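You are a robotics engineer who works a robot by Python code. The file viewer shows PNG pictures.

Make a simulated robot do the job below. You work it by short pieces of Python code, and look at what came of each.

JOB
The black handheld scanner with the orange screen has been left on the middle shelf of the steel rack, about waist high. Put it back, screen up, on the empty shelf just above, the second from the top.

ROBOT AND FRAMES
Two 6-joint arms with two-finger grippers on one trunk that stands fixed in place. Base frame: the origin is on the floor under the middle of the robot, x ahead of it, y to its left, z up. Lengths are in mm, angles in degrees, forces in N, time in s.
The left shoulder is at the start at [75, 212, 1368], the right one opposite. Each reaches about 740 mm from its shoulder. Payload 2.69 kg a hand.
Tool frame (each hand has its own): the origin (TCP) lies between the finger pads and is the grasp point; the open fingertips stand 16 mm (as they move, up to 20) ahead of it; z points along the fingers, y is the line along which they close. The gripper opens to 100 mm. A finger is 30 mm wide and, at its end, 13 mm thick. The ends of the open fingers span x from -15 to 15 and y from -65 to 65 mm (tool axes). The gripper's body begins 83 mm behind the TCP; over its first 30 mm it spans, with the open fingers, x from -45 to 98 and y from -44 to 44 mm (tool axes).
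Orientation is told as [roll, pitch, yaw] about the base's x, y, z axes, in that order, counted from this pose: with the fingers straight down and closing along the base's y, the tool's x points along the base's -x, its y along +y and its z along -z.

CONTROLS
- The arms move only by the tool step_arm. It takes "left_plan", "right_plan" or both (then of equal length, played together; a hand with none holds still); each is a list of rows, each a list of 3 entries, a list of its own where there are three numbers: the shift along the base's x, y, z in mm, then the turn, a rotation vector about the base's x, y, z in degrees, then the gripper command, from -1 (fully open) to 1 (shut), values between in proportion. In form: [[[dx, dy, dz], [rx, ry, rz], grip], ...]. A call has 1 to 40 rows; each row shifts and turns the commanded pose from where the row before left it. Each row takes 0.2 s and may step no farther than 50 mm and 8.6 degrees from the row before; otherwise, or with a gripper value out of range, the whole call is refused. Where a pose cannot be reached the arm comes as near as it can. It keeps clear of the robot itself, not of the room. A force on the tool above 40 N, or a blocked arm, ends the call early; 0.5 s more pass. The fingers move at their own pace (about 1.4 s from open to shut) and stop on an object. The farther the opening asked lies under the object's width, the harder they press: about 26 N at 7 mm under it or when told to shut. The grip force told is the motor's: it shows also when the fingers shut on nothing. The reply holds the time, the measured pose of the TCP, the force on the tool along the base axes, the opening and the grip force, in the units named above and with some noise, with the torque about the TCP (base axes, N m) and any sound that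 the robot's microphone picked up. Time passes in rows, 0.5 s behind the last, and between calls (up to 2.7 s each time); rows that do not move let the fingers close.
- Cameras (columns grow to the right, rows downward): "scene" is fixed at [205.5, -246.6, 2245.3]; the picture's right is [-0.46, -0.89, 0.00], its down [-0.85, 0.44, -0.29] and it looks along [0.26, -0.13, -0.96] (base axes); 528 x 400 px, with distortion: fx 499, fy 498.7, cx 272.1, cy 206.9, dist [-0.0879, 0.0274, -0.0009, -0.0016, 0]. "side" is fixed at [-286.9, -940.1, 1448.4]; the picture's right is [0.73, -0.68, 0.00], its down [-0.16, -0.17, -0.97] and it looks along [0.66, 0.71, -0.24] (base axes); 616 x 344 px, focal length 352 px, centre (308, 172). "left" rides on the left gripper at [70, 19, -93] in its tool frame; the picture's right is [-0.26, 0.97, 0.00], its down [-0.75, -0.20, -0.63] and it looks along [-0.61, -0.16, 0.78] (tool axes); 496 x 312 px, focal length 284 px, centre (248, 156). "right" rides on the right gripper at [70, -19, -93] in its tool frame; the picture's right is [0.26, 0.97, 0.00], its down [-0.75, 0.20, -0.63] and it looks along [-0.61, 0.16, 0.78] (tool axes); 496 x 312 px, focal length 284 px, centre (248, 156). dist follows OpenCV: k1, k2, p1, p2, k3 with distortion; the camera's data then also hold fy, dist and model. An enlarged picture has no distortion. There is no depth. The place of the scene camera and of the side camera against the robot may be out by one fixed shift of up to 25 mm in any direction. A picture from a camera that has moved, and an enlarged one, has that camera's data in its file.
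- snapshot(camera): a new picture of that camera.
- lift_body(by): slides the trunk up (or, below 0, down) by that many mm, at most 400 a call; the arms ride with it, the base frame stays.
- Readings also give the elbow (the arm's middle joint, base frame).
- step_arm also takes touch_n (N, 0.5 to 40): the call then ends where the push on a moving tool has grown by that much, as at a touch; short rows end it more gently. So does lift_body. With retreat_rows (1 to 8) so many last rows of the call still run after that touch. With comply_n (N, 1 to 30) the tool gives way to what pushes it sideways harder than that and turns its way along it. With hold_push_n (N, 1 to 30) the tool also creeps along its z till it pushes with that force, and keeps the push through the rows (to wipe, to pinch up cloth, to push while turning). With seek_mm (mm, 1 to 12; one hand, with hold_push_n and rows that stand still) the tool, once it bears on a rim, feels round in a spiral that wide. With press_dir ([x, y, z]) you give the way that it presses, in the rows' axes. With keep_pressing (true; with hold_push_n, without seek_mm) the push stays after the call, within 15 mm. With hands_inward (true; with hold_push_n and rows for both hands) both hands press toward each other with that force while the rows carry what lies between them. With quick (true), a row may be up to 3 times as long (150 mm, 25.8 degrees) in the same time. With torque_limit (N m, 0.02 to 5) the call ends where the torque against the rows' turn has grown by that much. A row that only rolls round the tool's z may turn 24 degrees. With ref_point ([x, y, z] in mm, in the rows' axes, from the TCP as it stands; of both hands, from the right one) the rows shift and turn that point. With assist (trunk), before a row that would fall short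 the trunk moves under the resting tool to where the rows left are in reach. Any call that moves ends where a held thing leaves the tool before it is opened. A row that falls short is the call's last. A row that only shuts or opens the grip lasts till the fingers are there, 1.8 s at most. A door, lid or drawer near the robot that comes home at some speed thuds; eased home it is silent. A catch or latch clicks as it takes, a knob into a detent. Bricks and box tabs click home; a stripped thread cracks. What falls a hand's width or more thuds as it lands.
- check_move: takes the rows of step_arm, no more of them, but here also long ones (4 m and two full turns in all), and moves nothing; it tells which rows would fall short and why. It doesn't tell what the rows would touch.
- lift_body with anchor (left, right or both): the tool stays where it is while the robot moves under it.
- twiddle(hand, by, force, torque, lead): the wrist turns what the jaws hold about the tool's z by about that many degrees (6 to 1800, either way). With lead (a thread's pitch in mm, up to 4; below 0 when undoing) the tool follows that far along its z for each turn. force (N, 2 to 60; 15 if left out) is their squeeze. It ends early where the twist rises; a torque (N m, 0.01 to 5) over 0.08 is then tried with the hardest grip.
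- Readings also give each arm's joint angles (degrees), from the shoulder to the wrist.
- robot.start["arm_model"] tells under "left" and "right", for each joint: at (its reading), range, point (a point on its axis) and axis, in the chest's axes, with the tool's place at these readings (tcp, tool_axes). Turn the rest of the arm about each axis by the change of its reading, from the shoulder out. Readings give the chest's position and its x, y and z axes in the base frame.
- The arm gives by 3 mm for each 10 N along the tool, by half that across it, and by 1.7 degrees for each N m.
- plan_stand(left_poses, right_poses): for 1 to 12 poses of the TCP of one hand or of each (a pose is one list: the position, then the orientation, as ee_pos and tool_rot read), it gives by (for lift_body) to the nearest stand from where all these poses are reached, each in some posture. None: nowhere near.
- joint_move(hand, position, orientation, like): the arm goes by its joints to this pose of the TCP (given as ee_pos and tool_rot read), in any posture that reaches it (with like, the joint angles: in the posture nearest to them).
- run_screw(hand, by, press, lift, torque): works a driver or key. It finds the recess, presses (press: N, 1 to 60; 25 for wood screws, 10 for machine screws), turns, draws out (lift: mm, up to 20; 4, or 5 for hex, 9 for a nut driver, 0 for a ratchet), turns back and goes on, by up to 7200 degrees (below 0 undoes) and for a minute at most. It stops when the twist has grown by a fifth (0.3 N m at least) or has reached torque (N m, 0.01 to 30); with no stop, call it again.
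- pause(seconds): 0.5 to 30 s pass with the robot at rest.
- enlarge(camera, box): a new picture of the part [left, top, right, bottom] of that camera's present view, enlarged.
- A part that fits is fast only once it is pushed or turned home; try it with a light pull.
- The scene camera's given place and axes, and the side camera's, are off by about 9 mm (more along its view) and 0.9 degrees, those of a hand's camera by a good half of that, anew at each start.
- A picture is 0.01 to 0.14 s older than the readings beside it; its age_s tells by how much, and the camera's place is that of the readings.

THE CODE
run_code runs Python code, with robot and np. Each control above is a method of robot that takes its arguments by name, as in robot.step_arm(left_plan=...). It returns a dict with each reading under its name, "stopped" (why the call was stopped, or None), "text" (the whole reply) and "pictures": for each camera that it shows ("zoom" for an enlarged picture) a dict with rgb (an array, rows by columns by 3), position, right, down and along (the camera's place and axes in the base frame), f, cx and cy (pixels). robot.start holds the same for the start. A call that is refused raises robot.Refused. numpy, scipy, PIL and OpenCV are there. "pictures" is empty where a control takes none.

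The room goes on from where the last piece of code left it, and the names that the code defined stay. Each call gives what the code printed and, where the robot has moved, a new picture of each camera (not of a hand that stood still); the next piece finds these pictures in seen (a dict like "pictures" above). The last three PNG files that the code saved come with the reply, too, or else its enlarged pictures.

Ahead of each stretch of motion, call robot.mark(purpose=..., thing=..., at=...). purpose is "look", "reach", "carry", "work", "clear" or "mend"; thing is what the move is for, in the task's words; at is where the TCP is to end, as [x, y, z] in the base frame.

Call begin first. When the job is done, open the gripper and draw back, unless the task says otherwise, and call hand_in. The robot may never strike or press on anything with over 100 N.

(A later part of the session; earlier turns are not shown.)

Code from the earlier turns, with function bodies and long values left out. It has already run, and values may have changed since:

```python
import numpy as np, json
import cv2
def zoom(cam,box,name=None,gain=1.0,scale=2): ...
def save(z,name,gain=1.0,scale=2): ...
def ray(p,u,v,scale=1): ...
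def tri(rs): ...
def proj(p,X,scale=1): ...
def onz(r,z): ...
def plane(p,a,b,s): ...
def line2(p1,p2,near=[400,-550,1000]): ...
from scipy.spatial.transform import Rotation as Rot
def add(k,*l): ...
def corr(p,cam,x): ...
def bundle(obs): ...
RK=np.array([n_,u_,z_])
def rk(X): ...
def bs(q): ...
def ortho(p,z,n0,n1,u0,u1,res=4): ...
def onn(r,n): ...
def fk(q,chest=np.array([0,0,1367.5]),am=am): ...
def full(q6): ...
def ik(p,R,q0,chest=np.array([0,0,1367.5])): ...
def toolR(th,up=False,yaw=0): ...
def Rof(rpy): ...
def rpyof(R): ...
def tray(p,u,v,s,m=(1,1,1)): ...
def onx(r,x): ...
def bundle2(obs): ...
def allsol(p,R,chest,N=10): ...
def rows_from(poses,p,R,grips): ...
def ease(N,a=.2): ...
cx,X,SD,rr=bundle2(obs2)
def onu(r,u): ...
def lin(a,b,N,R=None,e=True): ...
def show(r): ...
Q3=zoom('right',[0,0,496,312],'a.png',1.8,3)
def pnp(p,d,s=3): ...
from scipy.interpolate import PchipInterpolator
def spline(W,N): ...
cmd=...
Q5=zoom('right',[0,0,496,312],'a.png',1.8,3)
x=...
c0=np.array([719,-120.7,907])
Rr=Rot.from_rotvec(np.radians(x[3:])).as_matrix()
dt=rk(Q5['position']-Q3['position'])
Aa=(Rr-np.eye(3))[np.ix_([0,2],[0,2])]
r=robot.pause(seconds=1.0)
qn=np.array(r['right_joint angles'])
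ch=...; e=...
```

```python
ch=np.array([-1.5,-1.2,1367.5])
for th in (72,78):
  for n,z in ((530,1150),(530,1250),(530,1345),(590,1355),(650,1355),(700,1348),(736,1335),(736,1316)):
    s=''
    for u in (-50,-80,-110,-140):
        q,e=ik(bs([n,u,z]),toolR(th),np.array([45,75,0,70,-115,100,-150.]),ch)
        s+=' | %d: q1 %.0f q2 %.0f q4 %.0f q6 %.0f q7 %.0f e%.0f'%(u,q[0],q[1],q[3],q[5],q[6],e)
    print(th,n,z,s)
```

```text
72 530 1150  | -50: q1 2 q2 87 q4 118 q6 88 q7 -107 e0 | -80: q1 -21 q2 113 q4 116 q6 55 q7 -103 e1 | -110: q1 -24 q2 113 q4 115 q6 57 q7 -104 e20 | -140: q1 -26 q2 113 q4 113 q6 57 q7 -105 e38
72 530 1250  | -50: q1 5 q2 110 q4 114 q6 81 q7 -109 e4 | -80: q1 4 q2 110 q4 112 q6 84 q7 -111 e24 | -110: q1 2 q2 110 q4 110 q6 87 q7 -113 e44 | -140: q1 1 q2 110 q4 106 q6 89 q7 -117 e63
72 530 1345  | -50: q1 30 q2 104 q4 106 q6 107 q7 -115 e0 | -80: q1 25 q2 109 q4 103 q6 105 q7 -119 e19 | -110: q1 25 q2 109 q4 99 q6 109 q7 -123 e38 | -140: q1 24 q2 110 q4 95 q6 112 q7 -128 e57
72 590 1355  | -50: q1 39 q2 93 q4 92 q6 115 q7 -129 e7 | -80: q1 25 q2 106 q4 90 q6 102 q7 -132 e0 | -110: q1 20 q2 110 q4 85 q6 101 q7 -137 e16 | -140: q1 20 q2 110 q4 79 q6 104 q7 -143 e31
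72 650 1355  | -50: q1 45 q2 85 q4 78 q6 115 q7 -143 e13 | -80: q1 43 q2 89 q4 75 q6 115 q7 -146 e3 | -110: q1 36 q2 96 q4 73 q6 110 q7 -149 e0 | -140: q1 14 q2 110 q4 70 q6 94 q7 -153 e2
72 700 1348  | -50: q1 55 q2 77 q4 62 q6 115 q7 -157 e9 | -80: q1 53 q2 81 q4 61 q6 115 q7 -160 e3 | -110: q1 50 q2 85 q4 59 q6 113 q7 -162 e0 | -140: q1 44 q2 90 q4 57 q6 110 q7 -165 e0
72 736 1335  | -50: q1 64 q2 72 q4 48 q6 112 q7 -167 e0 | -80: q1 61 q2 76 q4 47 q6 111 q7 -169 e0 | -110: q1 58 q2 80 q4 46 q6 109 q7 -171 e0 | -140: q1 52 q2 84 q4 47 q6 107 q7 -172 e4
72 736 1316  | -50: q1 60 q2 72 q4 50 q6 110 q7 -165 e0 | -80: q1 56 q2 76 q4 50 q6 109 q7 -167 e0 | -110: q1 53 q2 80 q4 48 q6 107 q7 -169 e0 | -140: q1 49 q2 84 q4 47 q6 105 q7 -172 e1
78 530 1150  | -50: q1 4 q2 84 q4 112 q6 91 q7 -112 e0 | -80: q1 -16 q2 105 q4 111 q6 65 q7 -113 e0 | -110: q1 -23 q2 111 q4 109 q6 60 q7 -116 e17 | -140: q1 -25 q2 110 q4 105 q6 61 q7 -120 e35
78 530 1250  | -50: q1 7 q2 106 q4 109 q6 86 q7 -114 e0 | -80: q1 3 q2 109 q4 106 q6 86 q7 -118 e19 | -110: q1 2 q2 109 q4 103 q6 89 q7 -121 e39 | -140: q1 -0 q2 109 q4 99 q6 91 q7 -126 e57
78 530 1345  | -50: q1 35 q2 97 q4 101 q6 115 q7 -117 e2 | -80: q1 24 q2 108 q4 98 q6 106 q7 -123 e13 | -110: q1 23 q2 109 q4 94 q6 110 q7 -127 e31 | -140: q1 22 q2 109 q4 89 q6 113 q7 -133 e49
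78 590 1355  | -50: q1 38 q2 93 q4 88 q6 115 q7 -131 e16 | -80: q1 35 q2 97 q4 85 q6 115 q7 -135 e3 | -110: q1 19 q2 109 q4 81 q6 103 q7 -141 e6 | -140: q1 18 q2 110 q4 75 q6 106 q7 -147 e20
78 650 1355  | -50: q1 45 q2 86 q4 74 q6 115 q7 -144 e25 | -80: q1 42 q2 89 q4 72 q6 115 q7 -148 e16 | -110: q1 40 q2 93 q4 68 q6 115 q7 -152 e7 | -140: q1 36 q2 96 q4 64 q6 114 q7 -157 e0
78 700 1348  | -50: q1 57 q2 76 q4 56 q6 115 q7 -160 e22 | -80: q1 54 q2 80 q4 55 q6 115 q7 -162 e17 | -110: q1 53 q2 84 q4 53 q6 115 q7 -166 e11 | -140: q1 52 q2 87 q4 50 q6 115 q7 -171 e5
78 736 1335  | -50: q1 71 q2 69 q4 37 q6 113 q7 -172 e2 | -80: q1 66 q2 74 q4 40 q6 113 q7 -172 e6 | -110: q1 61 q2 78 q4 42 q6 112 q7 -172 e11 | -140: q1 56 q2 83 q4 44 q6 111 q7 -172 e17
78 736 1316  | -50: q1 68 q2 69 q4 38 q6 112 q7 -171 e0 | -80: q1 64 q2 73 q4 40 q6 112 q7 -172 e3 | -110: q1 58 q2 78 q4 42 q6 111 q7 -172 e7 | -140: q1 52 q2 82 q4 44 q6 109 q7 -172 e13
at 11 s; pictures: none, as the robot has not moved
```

```python
for th,yaw in ((78,-10),(84,-20),(90,-30)):
  for n,z in ((530,1150),(530,1250),(530,1345),(590,1355),(650,1355),(700,1348),(736,1335),(736,1316)):
    s=''
    for u in (20,-20,-60,-100):
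        q,e=ik(bs([n,u,z]),toolR(th,False,yaw),np.array([5,130,0,70,-50,70,-150.]),ch)
        s+=' | %d: q1 %.0f q2 %.0f q4 %.0f q5 %.0f q6 %.0f q7 %.0f e%.0f'%(u,q[0],q[1],q[3],q[4],q[5],q[6],e)
    print(th,n,z,s)
```

```text
78 530 1150  | 20: q1 -44 q2 147 q4 107 q5 -49 q6 25 q7 -118 e26 | -20: q1 15 q2 70 q4 111 q5 -115 q6 108 q7 -103 e0 | -60: q1 3 q2 86 q4 112 q5 -105 q6 91 q7 -103 e0 | -100: q1 -22 q2 111 q4 110 q5 -90 q6 61 q7 -104 e7
78 530 1250  | 20: q1 -25 q2 147 q4 105 q5 -48 q6 47 q7 -116 e7 | -20: q1 -19 q2 137 q4 107 q5 -60 q6 55 q7 -111 e0 | -60: q1 4 q2 109 q4 109 q5 -82 q6 85 q7 -105 e1 | -100: q1 2 q2 109 q4 105 q5 -83 q6 89 q7 -109 e27
78 530 1345  | 20: q1 -12 q2 147 q4 97 q5 -43 q6 66 q7 -122 e6 | -20: q1 -5 q2 138 q4 98 q5 -54 q6 74 q7 -118 e0 | -60: q1 12 q2 120 q4 100 q5 -70 q6 92 q7 -114 e0 | -100: q1 23 q2 109 q4 96 q5 -80 q6 109 q7 -115 e20
78 590 1355  | 20: q1 -21 q2 147 q4 82 q5 -37 q6 67 q7 -134 e14 | -20: q1 -18 q2 143 q4 81 q5 -44 q6 72 q7 -134 e0 | -60: q1 -9 q2 133 q4 82 q5 -55 q6 79 q7 -132 e0 | -100: q1 9 q2 118 q4 82 q5 -73 q6 94 q7 -131 e0
78 650 1355  | 20: q1 -31 q2 147 q4 68 q5 -29 q6 65 q7 -146 e27 | -20: q1 -34 q2 147 q4 62 q5 -31 q6 72 q7 -148 e3 | -60: q1 -29 q2 141 q4 63 q5 -38 q6 74 q7 -149 e0 | -100: q1 -23 q2 134 q4 63 q5 -47 q6 78 q7 -150 e0
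78 700 1348  | 20: q1 -41 q2 147 q4 58 q5 -20 q6 63 q7 -155 e42 | -20: q1 -45 q2 147 q4 50 q5 -21 q6 70 q7 -158 e20 | -60: q1 -51 q2 147 q4 41 q5 -20 q6 77 q7 -163 e0 | -100: q1 -47 q2 141 q4 42 q5 -25 q6 78 q7 -165 e0
78 736 1335  | 20: q1 -49 q2 147 q4 52 q5 -13 q6 60 q7 -161 e55 | -20: q1 -54 q2 147 q4 43 q5 -13 q6 68 q7 -164 e33 | -60: q1 -62 q2 147 q4 30 q5 -9 q6 77 q7 -169 e14 | -100: q1 -66 q2 145 q4 24 q5 -9 q6 81 q7 -172 e7
78 736 1316  | 20: q1 -50 q2 147 q4 54 q5 -13 q6 58 q7 -162 e53 | -20: q1 -55 q2 147 q4 46 q5 -12 q6 65 q7 -164 e32 | -60: q1 -63 q2 147 q4 34 q5 -9 q6 73 q7 -168 e12 | -100: q1 -66 q2 144 q4 28 q5 -9 q6 77 q7 -172 e5
84 530 1150  | 20: q1 -46 q2 147 q4 105 q5 -38 q6 29 q7 -119 e23 | -20: q1 -46 q2 146 q4 104 q5 -45 q6 32 q7 -113 e0 | -60: q1 5 q2 83 q4 106 q5 -102 q6 96 q7 -98 e0 | -100: q1 -21 q2 109 q4 105 q5 -82 q6 64 q7 -103 e1
84 530 1250  | 20: q1 -28 q2 147 q4 101 q5 -40 q6 51 q7 -114 e6 | -20: q1 -23 q2 138 q4 102 q5 -51 q6 58 q7 -110 e0 | -60: q1 -8 q2 119 q4 103 q5 -69 q6 75 q7 -104 e0 | -100: q1 1 q2 108 q4 100 q5 -78 q6 91 q7 -105 e21
84 530 1345  | 20: q1 -15 q2 147 q4 92 q5 -37 q6 70 q7 -117 e7 | -20: q1 -9 q2 139 q4 93 q5 -47 q6 76 q7 -115 e0 | -60: q1 4 q2 125 q4 94 q5 -61 q6 89 q7 -111 e0 | -100: q1 22 q2 108 q4 92 q5 -76 q6 111 q7 -109 e13
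84 590 1355  | 20: q1 -25 q2 147 q4 77 q5 -31 q6 72 q7 -129 e18 | -20: q1 -24 q2 145 q4 74 q5 -36 q6 77 q7 -130 e0 | -60: q1 -16 q2 136 q4 76 q5 -46 q6 81 q7 -129 e0 | -100: q1 -5 q2 125 q4 76 q5 -59 q6 90 q7 -128 e0
84 650 1355  | 20: q1 -35 q2 147 q4 63 q5 -24 q6 71 q7 -140 e34 | -20: q1 -38 q2 147 q4 57 q5 -25 q6 78 q7 -143 e10 | -60: q1 -38 q2 144 q4 54 q5 -29 q6 81 q7 -146 e0 | -100: q1 -32 q2 137 q4 54 q5 -37 q6 83 q7 -147 e0
84 700 1348  | 20: q1 -44 q2 147 q4 53 q5 -15 q6 69 q7 -149 e50 | -20: q1 -49 q2 147 q4 45 q5 -15 q6 77 q7 -152 e29 | -60: q1 -57 q2 147 q4 32 q5 -13 q6 86 q7 -157 e9 | -100: q1 -64 q2 145 q4 22 q5 -11 q6 92 q7 -163 e0
84 736 1335  | 20: q1 -52 q2 147 q4 48 q5 -9 q6 67 q7 -154 e64 | -20: q1 -58 q2 147 q4 38 q5 -8 q6 74 q7 -157 e44 | -60: q1 -66 q2 147 q4 25 q5 -5 q6 83 q7 -161 e26 | -100: q1 -66 q2 145 q4 24 q5 -9 q6 84 q7 -163 e22
84 736 1316  | 20: q1 -53 q2 147 q4 50 q5 -8 q6 64 q7 -154 e62 | -20: q1 -59 q2 147 q4 40 q5 -7 q6 71 q7 -157 e42 | -60: q1 -66 q2 147 q4 29 q5 -6 q6 79 q7 -160 e24 | -100: q1 -66 q2 144 q4 28 q5 -9 q6 80 q7 -162 e20
90 530 1150  | 20: q1 -48 q2 147 q4 102 q5 -27 q6 32 q7 -118 e17 | -20: q1 -48 q2 144 q4 101 q5 -35 q6 36 q7 -114 e0 | -60: q1 6 q2 82 q4 101 q5 -97 q6 97 q7 -92 e0 | -100: q1 -16 q2 102 q4 100 q5 -80 q6 73 q7 -100 e0
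90 530 1250  | 20: q1 -31 q2 147 q4 96 q5 -32 q6 54 q7 -111 e2 | -20: q1 -25 q2 136 q4 98 q5 -45 q6 61 q7 -107 e0 | -60: q1 -12 q2 120 q4 98 q5 -61 q6 75 q7 -101 e0 | -100: q1 -1 q2 107 q4 94 q5 -73 q6 92 q7 -101 e17
90 530 1345  | 20: q1 -19 q2 147 q4 87 q5 -31 q6 74 q7 -113 e3 | -20: q1 -12 q2 138 q4 88 q5 -41 q6 79 q7 -110 e0 | -60: q1 -0 q2 125 q4 89 q5 -55 q6 90 q7 -106 e0 | -100: q1 20 q2 108 q4 87 q5 -73 q6 112 q7 -102 e9
90 590 1355  | 20: q1 -28 q2 147 q4 72 q5 -25 q6 76 q7 -124 e17 | -20: q1 -28 q2 145 q4 69 q5 -30 q6 81 q7 -126 e0 | -60: q1 -22 q2 137 q4 70 q5 -39 q6 85 q7 -125 e0 | -100: q1 -12 q2 128 q4 69 q5 -50 q6 91 q7 -125 e0
90 650 1355  | 20: q1 -39 q2 147 q4 58 q5 -17 q6 76 q7 -134 e36 | -20: q1 -43 q2 147 q4 50 q5 -18 q6 84 q7 -138 e13 | -60: q1 -46 q2 145 q4 44 q5 -20 q6 89 q7 -142 e0 | -100: q1 -42 q2 139 q4 45 q5 -27 q6 90 q7 -144 e0
90 700 1348  | 20: q1 -49 q2 147 q4 48 q5 -9 q6 75 q7 -142 e54 | -20: q1 -55 q2 147 q4 38 q5 -9 q6 84 q7 -145 e34 | -60: q1 -66 q2 147 q4 22 q5 -5 q6 94 q7 -150 e17 | -100: q1 -66 q2 144 q4 20 q5 -7 q6 96 q7 -154 e13
90 736 1335  | 20: q1 -56 q2 147 q4 43 q5 -3 q6 73 q7 -146 e69 | -20: q1 -63 q2 147 q4 32 q5 -2 q6 81 q7 -149 e51 | -60: q1 -66 q2 147 q4 25 q5 -4 q6 86 q7 -150 e38 | -100: q1 -66 q2 144 q4 24 q5 -7 q6 87 q7 -153 e36
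90 736 1316  | 20: q1 -57 q2 147 q4 45 q5 -3 q6 70 q7 -147 e68 | -20: q1 -64 q2 147 q4 34 q5 -1 q6 78 q7 -149 e49 | -60: q1 -66 q2 147 q4 29 q5 -5 q6 82 q7 -150 e36 | -100: q1 -66 q2 143 q4 28 q5 -7 q6 83 q7 -153 e34
at 11 s; pictures: none, as the robot has not moved
```

```python
ch=np.array([-1.5,-1.2,1367.5])
for n in (635,645,655):
  for yaw in (0,-4):
    q,e=ik(bs([n,-120.8,918]),toolR(90,False,yaw),qn,ch);print('pick',n,yaw,q,round(e,1))
for th in (64,68):
  for n,z,yaw in ((530,1150,15),(525,1250,25),(525,1320,25),(570,1345,20),(630,1352,10),(690,1356,0),(728,1345,0),(728,1316,0)):
    s=''
    for u in (30,0,-30,-60,-90):
        q,e=ik(bs([n,u,z]),toolR(th,False,yaw),np.array([45,75,0,70,-115,100,-150.]),ch)
        s+=' | %d: q2 %.0f q6 %.0f q7 %.0f e%.0f'%(u,q[1],q[5],q[6],e)
    print(th,n,z,s)
```

```text
pick 635 0 [  15.6   52.1    0.    39.4 -126.5   73.2 -170.3] 0.0
pick 635 -4 [  15.6   52.1    0.    39.4 -126.5   73.2 -166.3] 0.0
pick 645 0 [  18.2   51.9    0.    35.3 -127.5   72.2 -172. ] 2.3
pick 645 -4 [  19.    51.8    0.    33.4 -127.3   72.  -169.5] 0.0
pick 655 0 [  19.8   51.8    0.    33.3 -128.8   71.4 -172. ] 7.4
pick 655 -4 [  22.2   51.6    0.    28.  -128.3   70.6 -172. ] 1.8
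64 530 1150  | 30: q2 63 q6 105 q7 -121 e0 | 0: q2 74 q6 94 q7 -118 e0 | -30: q2 89 q6 78 q7 -114 e0 | -60: q2 119 q6 45 q7 -101 e2 | -90: q2 120 q6 45 q7 -97 e21
64 525 1250  | 30: q2 79 q6 104 q7 -125 e0 | 0: q2 101 q6 79 q7 -125 e0 | -30: q2 111 q6 71 q7 -125 e19 | -60: q2 111 q6 74 q7 -126 e40 | -90: q2 111 q6 78 q7 -127 e60
64 525 1320  | 30: q2 80 q6 115 q7 -127 e0 | 0: q2 103 q6 90 q7 -130 e0 | -30: q2 109 q6 88 q7 -132 e20 | -60: q2 109 q6 92 q7 -134 e40 | -90: q2 109 q6 96 q7 -137 e60
64 570 1345  | 30: q2 80 q6 115 q7 -135 e8 | 0: q2 88 q6 110 q7 -136 e0 | -30: q2 109 q6 87 q7 -139 e4 | -60: q2 109 q6 91 q7 -142 e23 | -90: q2 110 q6 96 q7 -147 e41
64 630 1352  | 30: q2 75 q6 115 q7 -140 e16 | 0: q2 80 q6 115 q7 -141 e6 | -30: q2 87 q6 111 q7 -142 e0 | -60: q2 99 q6 99 q7 -143 e0 | -90: q2 110 q6 88 q7 -148 e10
64 690 1356  | 30: q2 67 q6 115 q7 -148 e16 | 0: q2 72 q6 115 q7 -148 e10 | -30: q2 77 q6 115 q7 -149 e3 | -60: q2 82 q6 112 q7 -150 e0 | -90: q2 89 q6 107 q7 -151 e0
64 728 1345  | 30: q2 63 q6 113 q7 -156 e0 | 0: q2 67 q6 112 q7 -157 e0 | -30: q2 72 q6 111 q7 -158 e0 | -60: q2 77 q6 109 q7 -159 e0 | -90: q2 82 q6 106 q7 -160 e0
64 728 1316  | 30: q2 63 q6 110 q7 -154 e0 | 0: q2 67 q6 109 q7 -154 e0 | -30: q2 73 q6 107 q7 -155 e0 | -60: q2 78 q6 105 q7 -156 e0 | -90: q2 83 q6 101 q7 -157 e0
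68 530 1150  | 30: q2 63 q6 107 q7 -123 e0 | 0: q2 73 q6 97 q7 -121 e0 | -30: q2 87 q6 82 q7 -118 e0 | -60: q2 115 q6 48 q7 -112 e1 | -90: q2 115 q6 49 q7 -111 e20
68 525 1250  | 30: q2 76 q6 109 q7 -128 e0 | 0: q2 93 q6 90 q7 -128 e0 | -30: q2 110 q6 73 q7 -130 e14 | -60: q2 110 q6 77 q7 -132 e35 | -90: q2 110 q6 80 q7 -134 e55
68 525 1320  | 30: q2 80 q6 115 q7 -129 e6 | 0: q2 93 q6 104 q7 -131 e0 | -30: q2 108 q6 89 q7 -135 e13 | -60: q2 109 q6 94 q7 -138 e34 | -90: q2 109 q6 98 q7 -141 e53
68 570 1345  | 30: q2 80 q6 115 q7 -136 e15 | 0: q2 85 q6 115 q7 -138 e2 | -30: q2 100 q6 100 q7 -140 e0 | -60: q2 109 q6 93 q7 -145 e16 | -90: q2 109 q6 97 q7 -150 e33
68 630 1352  | 30: q2 75 q6 115 q7 -141 e23 | 0: q2 80 q6 115 q7 -142 e13 | -30: q2 84 q6 115 q7 -145 e2 | -60: q2 93 q6 108 q7 -146 e0 | -90: q2 110 q6 90 q7 -150 e3
68 690 1356  | 30: q2 67 q6 115 q7 -150 e22 | 0: q2 72 q6 115 q7 -150 e17 | -30: q2 77 q6 115 q7 -151 e10 | -60: q2 81 q6 115 q7 -153 e3 | -90: q2 86 q6 112 q7 -155 e0
68 728 1345  | 30: q2 62 q6 114 q7 -159 e0 | 0: q2 66 q6 114 q7 -160 e0 | -30: q2 71 q6 113 q7 -161 e0 | -60: q2 75 q6 112 q7 -162 e0 | -90: q2 80 q6 109 q7 -164 e0
68 728 1316  | 30: q2 62 q6 112 q7 -157 e0 | 0: q2 66 q6 111 q7 -157 e0 | -30: q2 71 q6 110 q7 -158 e0 | -60: q2 76 q6 108 q7 -159 e0 | -90: q2 80 q6 105 q7 -161 e0
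at 11 s; pictures: none, as the robot has not moved
```

```python
pv=np.array([8.4,0,-4.7])
pv0=rk(cmd[0]+cmd[1]@pv);pv1=np.array([663,-120.8,923.5]);print(pv0)
poses=[]
for s in ease(10):
    R=toolR(55+36*s);poses.append((bs(pv0+(pv1-pv0)*s)-R@pv,R))
print([rk(p[0]) for p in poses])
robot.mark(purpose='mend',thing='black handheld scanner',at=poses[-1][0].round().tolist())
r=robot.lift_body(by=-100,anchor='right');show(r);print(r['chest position'])
rows=rows_from(poses,*cmd,[1]*10)
c=robot.check_move(right_plan=rows)['text'];print(c)
if r['stopped'] is None and np.linalg.norm(np.array(r['right_ee_pos'])-cmd[0])<2.5 and 'every row is in reach' in c:
    r=robot.step_arm(right_plan=rows,touch_n=12);show(r);cmd=poses[-1]
Q5=zoom('right',[0,0,496,312],'a.png',1.8,3)
Q8=zoom('side',[335,250,475,334],'b.png',2,2)
```

```text
[ 683.4 -120.8  937. ]
[array([ 692.2, -120.8,  937.2]), array([ 690.2, -120.8,  935.3]), array([ 687.7, -120.8,  932.9]), array([ 685.2, -120.8,  930.6]), array([ 682.6, -120.8,  928.2]), array([ 680. , -120.8,  925.9]), array([ 677.3, -120.8,  923.6]), array([ 674.5, -120.8,  921.3]), array([ 672.2, -120.8,  919.4]), array([ 671.3, -120.8,  918.7])]
None t 13.2 [ 693.9 -121.6  939.8] [-0.2, -35.0, -44.9] F [-0.9  0.8 -2.9] T [14.1  0.  50. ] w 78.0 25.3 [-2.6, 68.9, 0.0, 81.0, -134.3, 57.0, -136.0] []
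[1.3, -0.1, 1267.1]
every row is in reach
None t 15.7 [ 672.1 -120.8  920.3] [-0.1, 0.7, -45.0] F [ 0.6 -0.1  0.7] T [ -21.2 -304.1  -60. ] w 77.2 24.0 [22.0, 61.6, 0.0, 42.3, -123.5, 86.4, -169.4] []
at 16 s; pictures: scene, right, left, side, a.png, b.png
```

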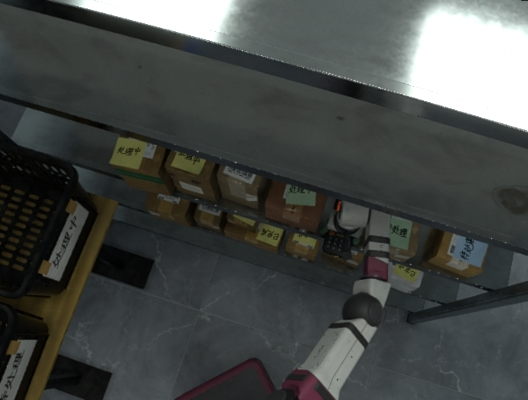

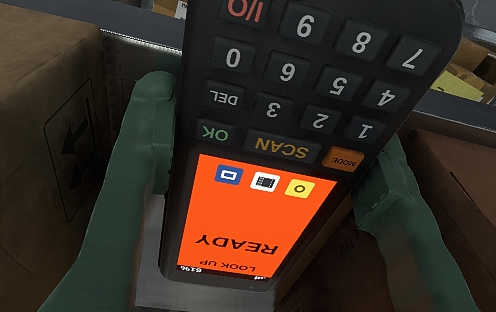

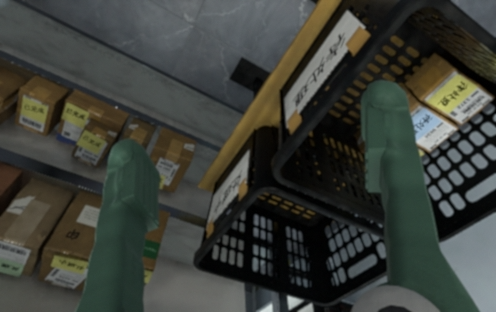

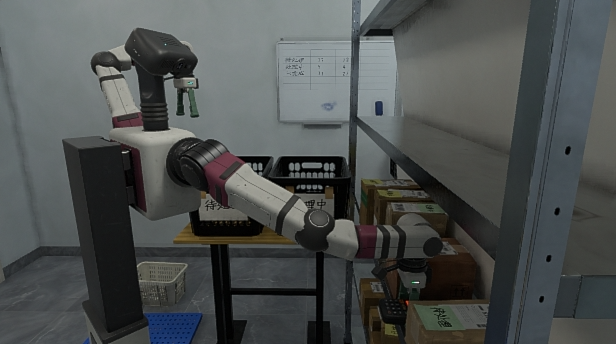

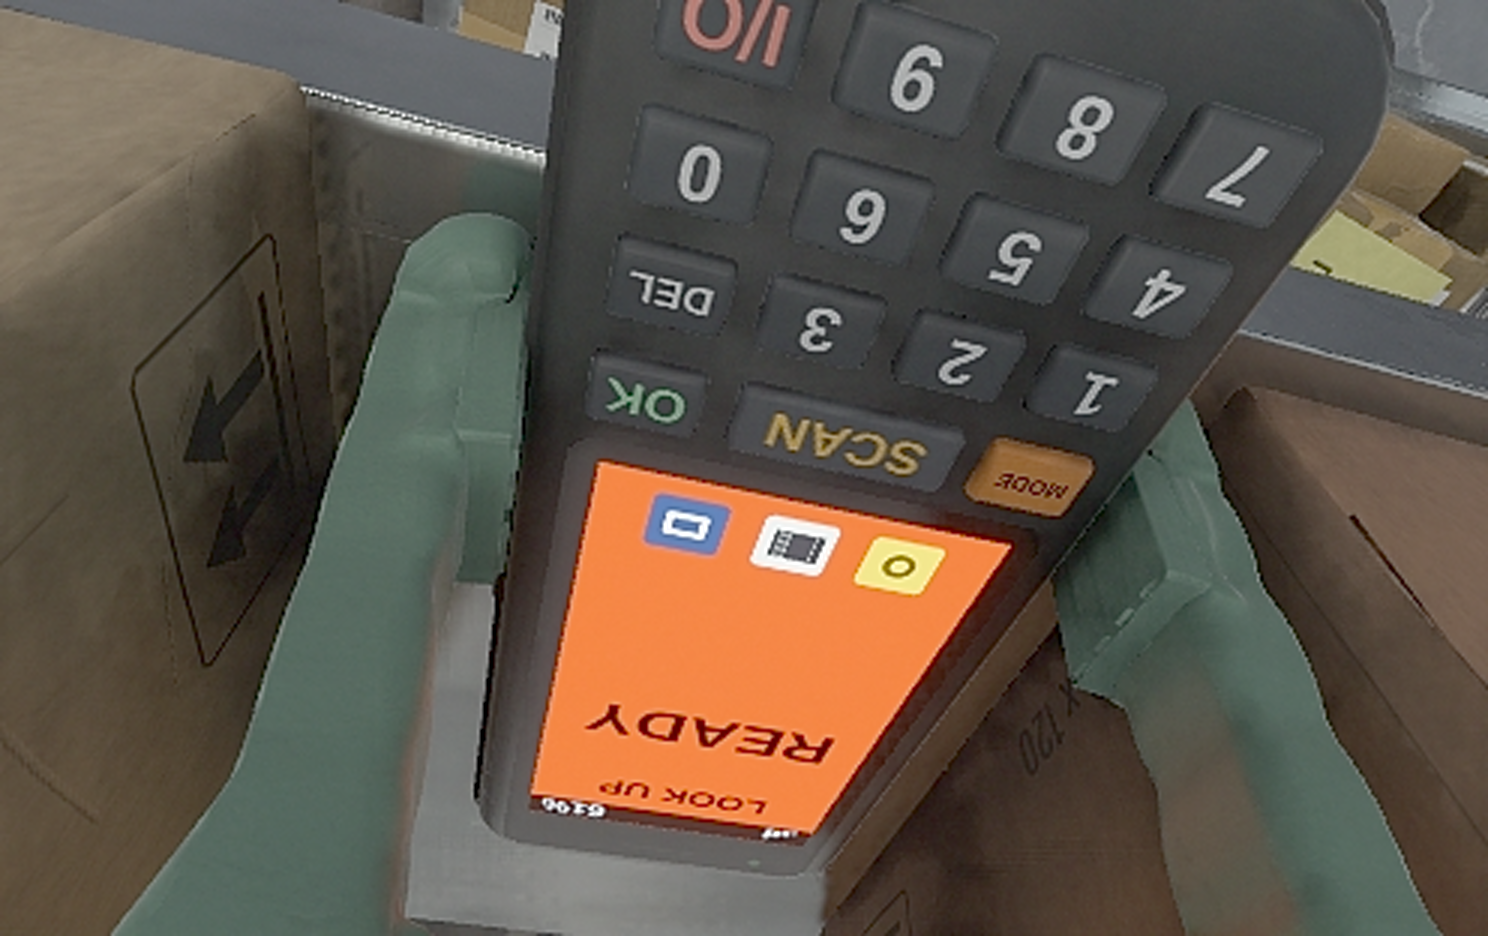

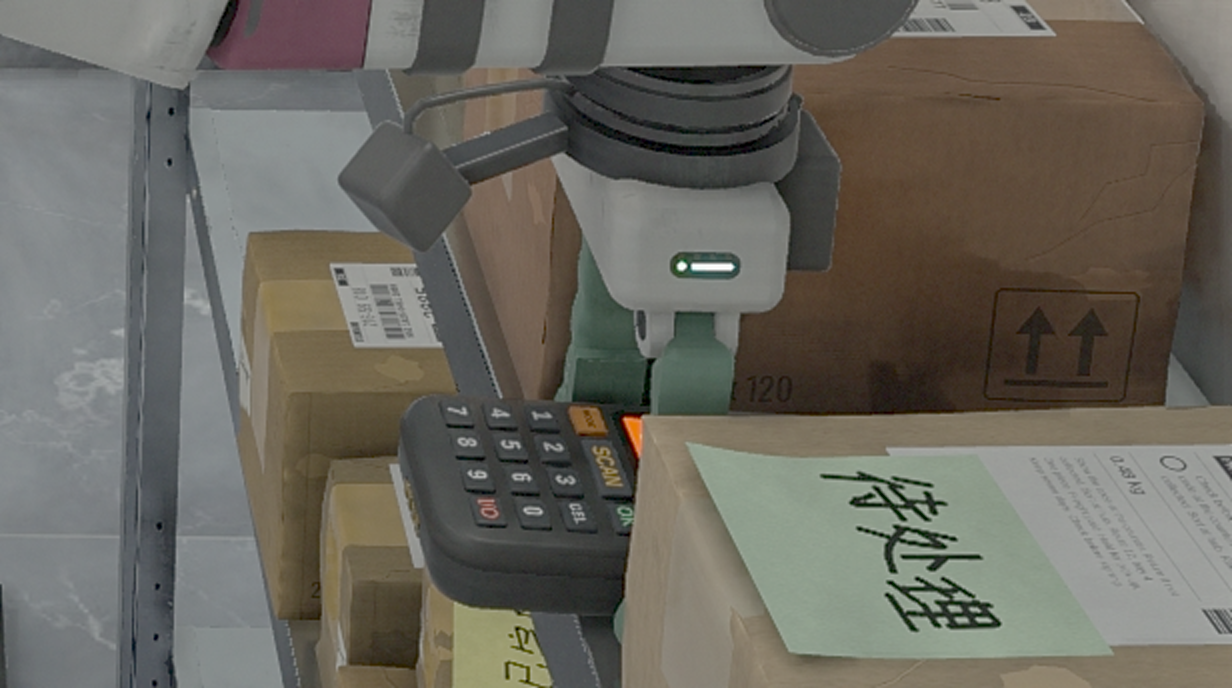

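```python
x,e=pnp(Q5,{'9':(916,78),'8':(1086,126),'7':(1240,177),'0':(699,173),'6':(863,216),'5':(1016,256),'4':(1158,294),'1':(1094,393),'yel':(899,566),'blu':(686,525),'sBL':(1013,546),'sBR':(597,460),'sTR':(531,795),'sTL':(814,834)})
print(x,e)
Rr=Rot.from_rotvec(np.radians(x[3:])).as_matrix()
box=np.array([[a,b,c] for a in (632,807) for b in (-158,-83.4) for c in (893.5,920)])
now=c0+x[:3]+(box-c0)@Rr.T;print(now)
pm=np.array(r['right_ee_pos']);Rm=Rof(r['right_tool_rot'])
boxT=(now@RK-pm)@Rm;print(boxT)
ch=np.array([-1.5,-1.2,1367.5])
for th in (68,71,74):
  for n,z in ((530,1345),(590,1358),(650,1360),(700,1355),(735,1340),(735,1314)):
    s=''
    for u in (-40,-70,-100,-130):
        q,e=ik(bs([n,u,z]),toolR(th),np.array([-15,135,0,70,-40,70,-150.]),ch)
        s+=' | %d: q1 %.0f q2 %.0f q4 %.0f q6 %.0f q7 %.0f e%.0f'%(u,q[0],q[1],q[3],q[5],q[6],e)
    print(th,n,z,s)
```

```text
[-24.5  -0.9   5.7   0.3   2.6  -0.1] 3.1458253397738645
[[ 606.9 -158.7  903. ]
 [ 608.1 -158.8  929.5]
 [ 607.   -84.1  903.5]
 [ 608.3  -84.2  929.9]
 [ 781.7 -158.9  895. ]
 [ 782.9 -159.1  921.4]
 [ 781.8  -84.3  895.4]
 [ 783.1  -84.5  921.9]]
[[  65.   -37.8   18.1]
 [  64.1  -38.    -8.3]
 [  64.9   36.8   17.6]
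 [  64.    36.6   -8.9]
 [-109.9  -38.    24.1]
 [-110.8  -38.2   -2.4]
 [-110.    36.6   23.5]
 [-110.9   36.4   -3. ]]
68 530 1345  | -40: q1 15 q2 121 q4 108 q6 85 q7 -115 e0 | -70: q1 26 q2 109 q4 107 q6 102 q7 -115 e16 | -100: q1 26 q2 110 q4 104 q6 106 q7 -118 e35 | -130: q1 25 q2 110 q4 101 q6 110 q7 -122 e55
68 590 1358  | -40: q1 -2 q2 132 q4 92 q6 72 q7 -131 e0 | -70: q1 15 q2 116 q4 93 q6 89 q7 -130 e0 | -100: q1 22 q2 110 q4 89 q6 99 q7 -133 e16 | -130: q1 21 q2 110 q4 84 q6 103 q7 -139 e32
68 650 1360  | -40: q1 -20 q2 139 q4 75 q6 64 q7 -148 e0 | -70: q1 -13 q2 132 q4 75 q6 69 q7 -147 e0 | -100: q1 -3 q2 124 q4 75 q6 77 q7 -148 e0 | -130: q1 16 q2 110 q4 73 q6 92 q7 -149 e4
68 700 1355  | -40: q1 -37 q2 145 q4 58 q6 62 q7 -162 e0 | -70: q1 -33 q2 139 q4 59 q6 63 q7 -162 e0 | -100: q1 -29 q2 134 q4 59 q6 66 q7 -164 e0 | -130: q1 -23 q2 129 q4 58 q6 69 q7 -165 e0
68 735 1340  | -40: q1 -50 q2 147 q4 46 q6 62 q7 -170 e3 | -70: q1 -49 q2 143 q4 46 q6 63 q7 -172 e1 | -100: q1 -44 q2 139 q4 49 q6 62 q7 -172 e4 | -130: q1 -39 q2 134 q4 50 q6 62 q7 -172 e7
68 735 1314  | -40: q1 -52 q2 147 q4 50 q6 57 q7 -170 e1 | -70: q1 -50 q2 143 q4 50 q6 57 q7 -171 e0 | -100: q1 -47 q2 138 q4 52 q6 58 q7 -172 e2 | -130: q1 -42 q2 133 q4 53 q6 58 q7 -172 e5
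71 530 1345  | -40: q1 12 q2 123 q4 106 q6 84 q7 -118 e0 | -70: q1 25 q2 109 q4 105 q6 103 q7 -117 e13 | -100: q1 25 q2 109 q4 102 q6 107 q7 -120 e33 | -130: q1 25 q2 110 q4 97 q6 111 q7 -125 e52
71 590 1358  | -40: q1 -5 q2 133 q4 89 q6 72 q7 -135 e0 | -70: q1 8 q2 121 q4 90 q6 85 q7 -133 e0 | -100: q1 21 q2 110 q4 87 q6 100 q7 -135 e12 | -130: q1 21 q2 110 q4 82 q6 104 q7 -141 e27
71 650 1360  | -40: q1 -23 q2 141 q4 71 q6 66 q7 -151 e0 | -70: q1 -17 q2 134 q4 72 q6 70 q7 -151 e0 | -100: q1 -9 q2 127 q4 71 q6 76 q7 -152 e0 | -130: q1 7 q2 115 q4 71 q6 88 q7 -152 e0
71 700 1355  | -40: q1 -41 q2 146 q4 53 q6 66 q7 -165 e0 | -70: q1 -37 q2 141 q4 54 q6 67 q7 -166 e0 | -100: q1 -33 q2 136 q4 54 q6 69 q7 -168 e0 | -130: q1 -29 q2 131 q4 53 q6 71 q7 -169 e0
71 735 1340  | -40: q1 -52 q2 147 q4 44 q6 65 q7 -172 e8 | -70: q1 -51 q2 144 q4 44 q6 66 q7 -172 e7 | -100: q1 -46 q2 140 q4 47 q6 65 q7 -172 e10 | -130: q1 -41 q2 135 q4 48 q6 65 q7 -172 e14
71 735 1314  | -40: q1 -54 q2 147 q4 47 q6 61 q7 -172 e6 | -70: q1 -52 q2 144 q4 47 q6 61 q7 -172 e5 | -100: q1 -48 q2 139 q4 50 q6 60 q7 -172 e8 | -130: q1 -44 q2 134 q4 51 q6 60 q7 -172 e11
74 530 1345  | -40: q1 9 q2 125 q4 103 q6 83 q7 -121 e0 | -70: q1 25 q2 109 q4 102 q6 104 q7 -119 e10 | -100: q1 24 q2 109 q4 99 q6 108 q7 -123 e30 | -130: q1 24 q2 109 q4 94 q6 111 q7 -128 e48
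74 590 1358  | -40: q1 -8 q2 135 q4 86 q6 73 q7 -138 e0 | -70: q1 3 q2 124 q4 86 q6 83 q7 -137 e0 | -100: q1 21 q2 110 q4 85 q6 101 q7 -137 e7 | -130: q1 20 q2 110 q4 80 q6 105 q7 -143 e22
74 650 1360  | -40: q1 -26 q2 142 q4 67 q6 69 q7 -155 e0 | -70: q1 -21 q2 136 q4 68 q6 72 q7 -155 e0 | -100: q1 -14 q2 129 q4 68 q6 77 q7 -155 e0 | -130: q1 -4 q2 121 q4 67 q6 84 q7 -156 e0
74 700 1355  | -40: q1 -45 q2 147 q4 48 q6 71 q7 -168 e0 | -70: q1 -42 q2 142 q4 49 q6 71 q7 -170 e0 | -100: q1 -38 q2 138 q4 49 q6 72 q7 -171 e0 | -130: q1 -34 q2 133 q4 50 q6 73 q7 -172 e2
74 735 1340  | -40: q1 -53 q2 147 q4 43 q6 67 q7 -172 e14 | -70: q1 -53 q2 145 q4 41 q6 69 q7 -172 e13 | -100: q1 -48 q2 141 q4 45 q6 67 q7 -172 e16 | -130: q1 -43 q2 136 q4 47 q6 67 q7 -172 e20
74 735 1314  | -40: q1 -55 q2 147 q4 46 q6 63 q7 -172 e11 | -70: q1 -54 q2 145 q4 45 q6 64 q7 -172 e11 | -100: q1 -50 q2 140 q4 48 q6 63 q7 -172 e14 | -130: q1 -46 q2 135 q4 50 q6 63 q7 -172 e18
at 16 s; pictures: none, as the robot has not moved
```

```python
def blob(rgb):
    a=rgb.astype(int);m=(a[...,0]>170)&(a[...,0]-a[...,1]>70)&(a[...,0]-a[...,2]>110)
    n,l,st,ce=cv2.connectedComponentsWithStats(m.astype('u1'));i=1+np.argmax(st[1:,4]);return ce[i],st[i]
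b0=blob(seen['right']['rgb']);print(b0)
def wp(w): return bs(w[:3]),toolR(w[3],False,w[4])
def spline5(W,N):
    W=np.array(W,float);d=np.r_[0,np.cumsum(np.linalg.norm(np.diff(W*[1,1,1,3,3],axis=0),axis=1))];return PchipInterpolator(d/d[-1],W)(ease(N))
robot.mark(purpose='carry',thing='black handheld scanner',at=bs([735,-55,1316]).round().tolist())
poses=[wp(w) for w in spline5([[671.3,-120.8,918.7,91,0],[662,-120.8,934,88.5,0]],3)]
r=robot.step_arm(right_plan=rows_from(poses,*cmd,[1]*3));show(r);cmd=poses[-1]
b=blob(robot.snapshot(camera='right')['pictures']['right']['rgb']);print(b)
if r['stopped'] is None and np.linalg.norm(b[0]-b0[0])<3:
    poses=[wp(w) for w in spline5([[662,-120.8,934,88.5,0],[605,-120.8,950,87,0],[540,-110,972,84,0]],8)]
    rows=rows_from(poses,*cmd,[1]*8);c=robot.check_move(right_plan=rows)['text'];print(c)
    if 'every row is in reach' in c:
        r=robot.step_arm(right_plan=rows);show(r);cmd=poses[-1]
        print(blob(robot.snapshot(camera='right')['pictures']['right']['rgb']))
```

```text
(array([245.3, 218. ]), array([  177,   154,   160,   124, 11063], dtype=int32))
None t 16.6 [ 662.8 -122.5  934.6] [0.1, -1.3, -45.2] F [ 0.2 -0.9 -2.9] T [-7.1 63.6 20. ] w 77.2 24.5 [16.4, 64.7, 0.0, 52.5, -119.2, 86.8, -163.5] []
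(array([245.3, 218. ]), array([  177,   154,   160,   124, 11070], dtype=int32))
every row is in reach
None t 18.6 [ 539.2 -110.5  973.4] [0.2, -5.9, -45.2] F [-0.2 -0.4 -1.9] T [35.4 35.4 10. ] w 77.2 23.9 [-14.3, 84.3, 0.0, 100.4, -102.4, 73.7, -127.3] []
(array([245.3, 218. ]), array([  177,   154,   159,   124, 11002], dtype=int32))
at 19 s; pictures: scene, right, side
```

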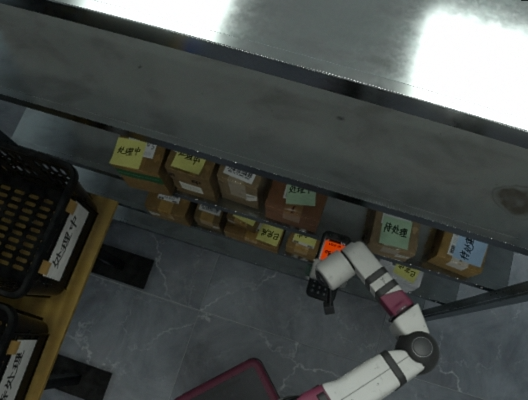

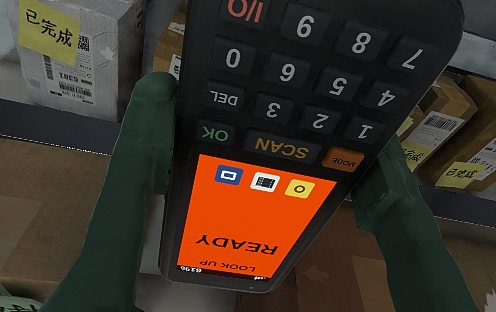

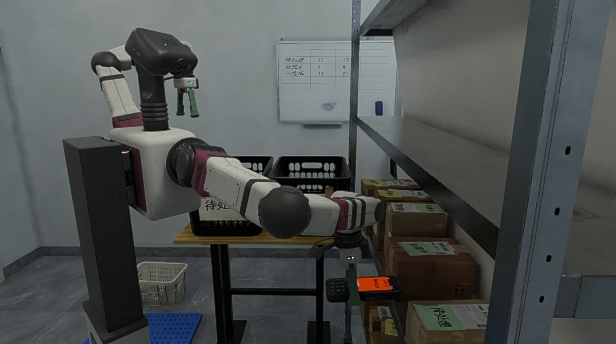

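```python
UP=108
ch=np.array(r['chest position'])+[0,0,UP];q=np.array(r['right_joint angles'])
print(rk(fk(q,np.array(r['chest position']))[0]),r['chest position'])
Wc=[[540,-110,972+UP,84,0],[520,-42,1165,76,3],[513,-22,1255,71,5],[516,-24,1328,69,6],[580,-50,1348,68,4],[650,-84,1350,68,0],[705,-84,1350,68.5,0],[735,-65,1340,72,0]]
Qw=[]
for w in Wc:
    q,e=ik(*wp(w),q+[5,-5,0,0,0,0,0],ch);Qw.append(q);print(w,q,round(e,1))
Wn=np.array(Wc,float);d=np.r_[0,np.cumsum(np.linalg.norm(np.diff(Wn*[1,1,1,3,3],axis=0),axis=1))]
path=PchipInterpolator(d/d[-1],Wn)(ease(24));poses=[];q=Qw[0]
for w in path:
    p,R=wp(w);poses.append((p,R));q,e=ik(p,R,q+[3,-3,0,0,0,0,0],ch)
    samp=np.array([[a,b,c] for a in np.linspace(-111,65,23) for b in (-38,37) for c in (-9+(65-a)*.034,18+(65-a)*.034)]+[[a,b,19] for a in (-13,13) for b in (-52,52)])
    cs=(p+samp@R.T)@RK.T
    dist=np.hypot(np.maximum(0,651-cs[:,0]),np.maximum(0,np.maximum(cs[:,2]-1295,1254-cs[:,2]))).min()
    print(w,q,round(e,1),'clear %.0f'%dist)
```

```text
[ 540.3 -110.3  973.3] [1.0, -0.0, 1267.5]
[540, -110, 1080, 84, 0] [ -14.    83.8    0.   100.4 -102.9   74.2 -127.4] 0.0
[520, -42, 1165, 76, 3] [   3.4   86.3    0.   116.8 -104.9   89.6 -110.7] 0.0
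[513, -22, 1255, 71, 5] [  19.4   92.8    0.   119.9  -96.1   99.1 -107. ] 0.0
[516, -24, 1328, 69, 6] [  32.6   96.3    0.   114.6  -89.6  107.8 -111.4] 0.0
[580, -50, 1348, 68, 4] [  27.7  101.8    0.    98.5  -91.3  101.5 -127.1] 0.0
[650, -84, 1350, 68, 0] [  33.6   94.4    0.    80.2 -104.5  106.1 -142.1] 0.0
[705, -84, 1350, 68.5, 0] [  48.7   82.9    0.    63.7 -124.5  110.9 -157.5] 0.0
[735, -65, 1340, 72, 0] [  60.9   74.3    0.    48.9 -140.2  111.3 -167.1] 0.0
[ 538.9 -106.1 1083.1   83.6    0.1] [ -13.4   84.     0.   101.4 -103.3   74.7 -126.4] 0.0 clear 156
[ 536.6  -98.  1089.9   82.8    0.4] [ -12.1   84.2    0.   103.4 -104.    75.9 -124.2] 0.0 clear 147
[ 533.2  -86.2 1100.7   81.6    0.9] [  -9.8   84.5    0.   106.3 -104.9   78.  -121.2] 0.0 clear 134
[ 529.   -71.7 1116.2   80.     1.5] [  -6.4   84.7    0.   109.8 -105.8   81.3 -117.7] 0.0 clear 116
[ 524.6  -56.7 1136.    78.3    2.1] [  -2.1   85.     0.   113.2 -106.1   85.2 -114.2] 0.0 clear 94
[ 521.   -45.1 1157.4   76.6    2.8] [   2.1   85.8    0.   116.  -105.4   88.7 -111.4] 0.0 clear 71
[ 518.2  -36.7 1180.2   75.     3.4] [   6.1   87.5    0.   118.1 -103.7   91.4 -109.4] 0.0 clear 49
[ 515.6  -29.2 1205.2   73.4    4. ] [  10.8   88.9    0.   119.5 -101.6   94.5 -107.8] 0.0 clear 31
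[ 513.7  -23.8 1231.3   72.     4.6] [  15.7   90.5    0.   120.2  -99.    97.5 -106.9] 0.0 clear 24
[ 513.   -22.  1257.5   70.9    5. ] [  19.7   93.1    0.   119.8  -95.7   99.2 -107.1] 0.0 clear 22
[ 513.5  -22.3 1287.3   70.1    5.5] [  24.2   96.     0.   118.2  -92.   101.1 -108.5] 0.0 clear 23
[ 514.7  -23.2 1315.6   69.4    5.9] [  29.8   96.6    0.   115.8  -89.9  105.4 -110.4] 0.0 clear 43
[ 518.   -24.9 1331.4   68.8    6. ] [  32.9   96.7    0.   113.9  -89.5  107.9 -112. ] 0.0 clear 57
[ 538.9  -33.2 1341.    68.4    5.4] [  30.4  100.4    0.   108.6  -89.1  104.3 -117.6] 0.0 clear 60
[ 568.6  -45.2 1346.9   68.     4.4] [  27.8  102.2    0.   101.3  -90.2  101.6 -124.6] 0.0 clear 56
[ 593.1  -57.  1348.6   68.     3.3] [  27.   101.8    0.    95.2  -92.3  101.  -129.8] 0.0 clear 49
[ 616.1  -71.9 1349.5   68.     1.5] [  26.5  101.3    0.    89.2  -94.5  100.7 -134.4] 0.0 clear 43
[ 639.6  -82.7 1350.    68.     0.2] [  30.6   97.1    0.    83.  -100.6  104.  -139.5] 0.0 clear 35
[ 665.1  -84.  1350.    68.     0. ] [  38.1   90.7    0.    76.2 -110.2  108.5 -146.1] 0.0 clear 27
[ 691.9  -84.  1350.    68.3    0. ] [  45.2   85.3    0.    68.1 -119.8  110.6 -153.6] 0.0 clear 18
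[ 711.3  -83.  1349.5   68.8    0. ] [  50.7   81.6    0.    61.4 -127.1  111.1 -159.4] 0.0 clear 14
[ 723.9  -75.5 1345.5   70.2    0. ] [  55.7   78.     0.    55.5 -133.6  111.5 -163.4] 0.0 clear 12
[ 731.6  -68.4 1341.8   71.4    0. ] [  59.2   75.4    0.    51.1 -138.1  111.5 -165.9] 0.0 clear 9
[ 735.  -65. 1340.   72.    0.] [  60.9   74.3    0.    48.9 -140.2  111.3 -167.1] 0.0 clear 8
at 19 s; pictures: none, as the robot has not moved
```

```python
robot.mark(purpose='carry',thing='black handheld scanner',at=bs([736,-55,1316]).round().tolist())
r=robot.lift_body(by=UP);show(r);print(r['chest position'])
cmd=(cmd[0]+[0,0,UP],cmd[1]);print(np.array(r['right_ee_pos'])-cmd[0])
rows=rows_from(poses,*cmd,[1]*24);c=robot.check_move(right_plan=rows)['text'];print(c)
if r['stopped'] is None and np.linalg.norm(np.array(r['right_ee_pos'])-cmd[0])<4 and 'every row is in reach' in c:
    r=robot.step_arm(right_plan=rows);show(r);cmd=poses[-1]
print(blob(robot.snapshot(camera='right')['pictures']['right']['rgb']))
Q8=zoom('side',[380,100,520,184],'b.png',1.6,2)
```

```text
None t 20.4 [ 540.9 -111.2 1080. ] [0.2, -5.8, -45.2] F [-0.1  0.7 -3. ] T [-7.1 63.6 10. ] w 77.2 24.2 [-14.3, 84.1, 0.0, 100.3, -102.4, 73.7, -127.5] []
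[2.0, -1.3, 1374.9]
[-0.3 -1.5  0. ]
every row is in reach
None t 25.8 [ 733.6  -65.4 1339.6] [-0.2, -17.8, -44.9] F [-0.5 -0.8 -3.2] T [ 7.1 49.5  0. ] w 77.2 24.1 [61.0, 74.2, 0.0, 49.0, -140.3, 111.7, -167.2] []
(array([245.3, 218.4]), array([  177,   155,   159,   123, 11015], dtype=int32))
at 26 s; pictures: scene, right, left, side, b.png
```

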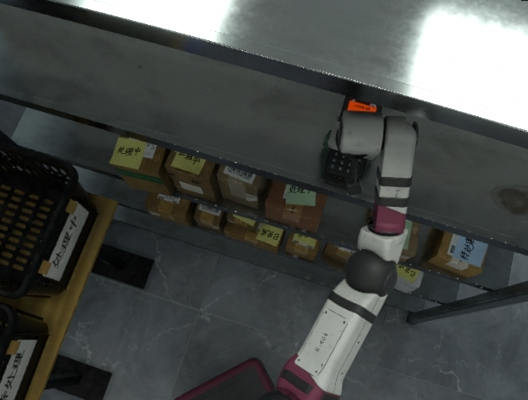

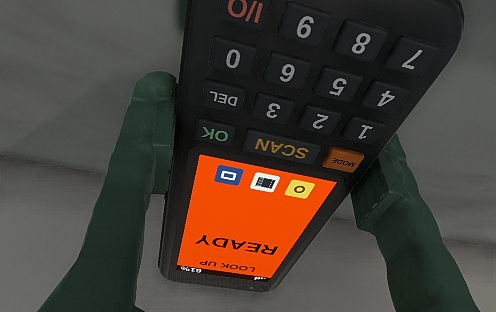

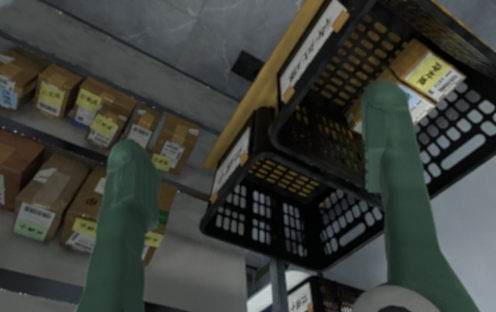

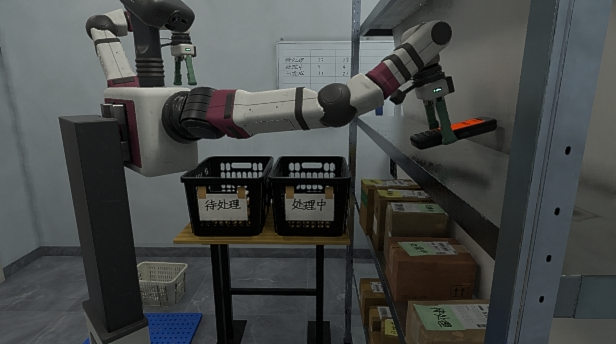

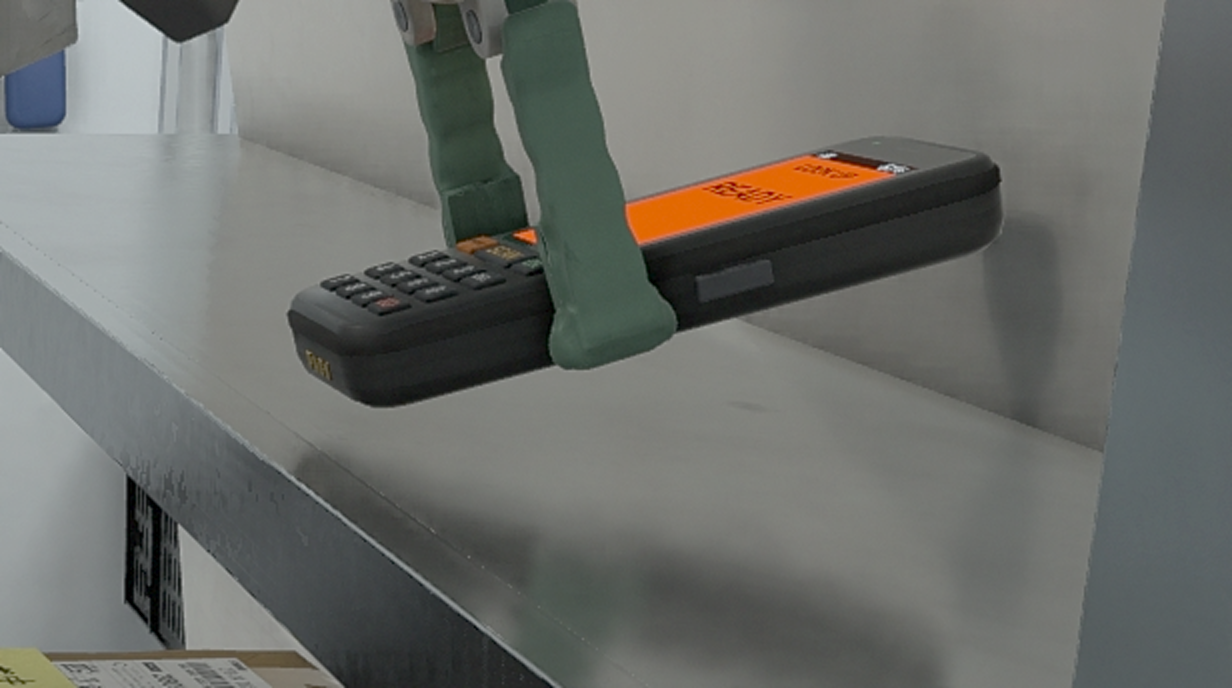

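```python
Q8c=corr(Q8,'side',cx)
print('tail',onu(ray(Q8c,390,406,2),-100),'tip',onu(ray(Q8c,578,369,2),-112),'back',rk(onz(ray(Q8c,1100,452,2),1293.5)),'front',rk(onz(ray(Q8c,550,688,2),1293.5)))
ws=[[736,-59,1334,73.5,0],[737,-53,1329,75,0],[737,-51,1325,75.6,0],[737,-51,1321.5,76,0],[737,-51,1318.5,76.3,0],[737,-51,1316,76.5,0]]
ch=np.array(r['chest position']);q=np.array(r['right_joint angles'])
for w in ws:
    q,e=ik(*wp(w),q,ch);print(q,round(e,1))
poses=[wp(w) for w in ws];rows=rows_from(poses,*cmd,[1]*6);c=robot.check_move(right_plan=rows)['text'];print(c)
if 'every row is in reach' in c:
    robot.mark(purpose='carry',thing='black handheld scanner',at=poses[-1][0].round().tolist())
    r=robot.step_arm(right_plan=rows,touch_n=13);show(r);cmd=poses[-1]
Q8=zoom('side',[380,100,520,184],'b.png',1.6,2)
Q5=zoom('right',[0,0,496,312],'a.png',1.8,3)
```

```text
tail [ 684.6 -100.  1307.4] tip [ 729.4 -112.  1319.5] back [ 878.6  -92.5 1293.5] front [ 650.9 -327.3 1293.5]
[  62.1   72.8    0.    47.2 -141.7  111.8 -167.5] 0.0
[  63.8   71.3    0.    44.6 -143.8  112.  -168.4] 0.0
[  63.9   70.9    0.    43.9 -144.1  111.9 -168.5] 0.0
[  63.6   70.7    0.    43.5 -144.   111.7 -168.5] 0.0
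[  63.3   70.6    0.    43.3 -143.9  111.5 -168.6] 0.0
[  63.    70.5    0.    43.2 -143.7  111.4 -168.5] 0.0
every row is in reach
None t 28.1 [ 736.5  -52.3 1316.5] [-0.1, -13.6, -44.8] F [-0.7  0.1 -2.4] T [  7.1  77.8 -20. ] w 77.2 24.2 [63.0, 70.7, 0.0, 43.3, -143.7, 111.4, -168.8] []
at 28 s; pictures: scene, right, side, b.png, a.png
```

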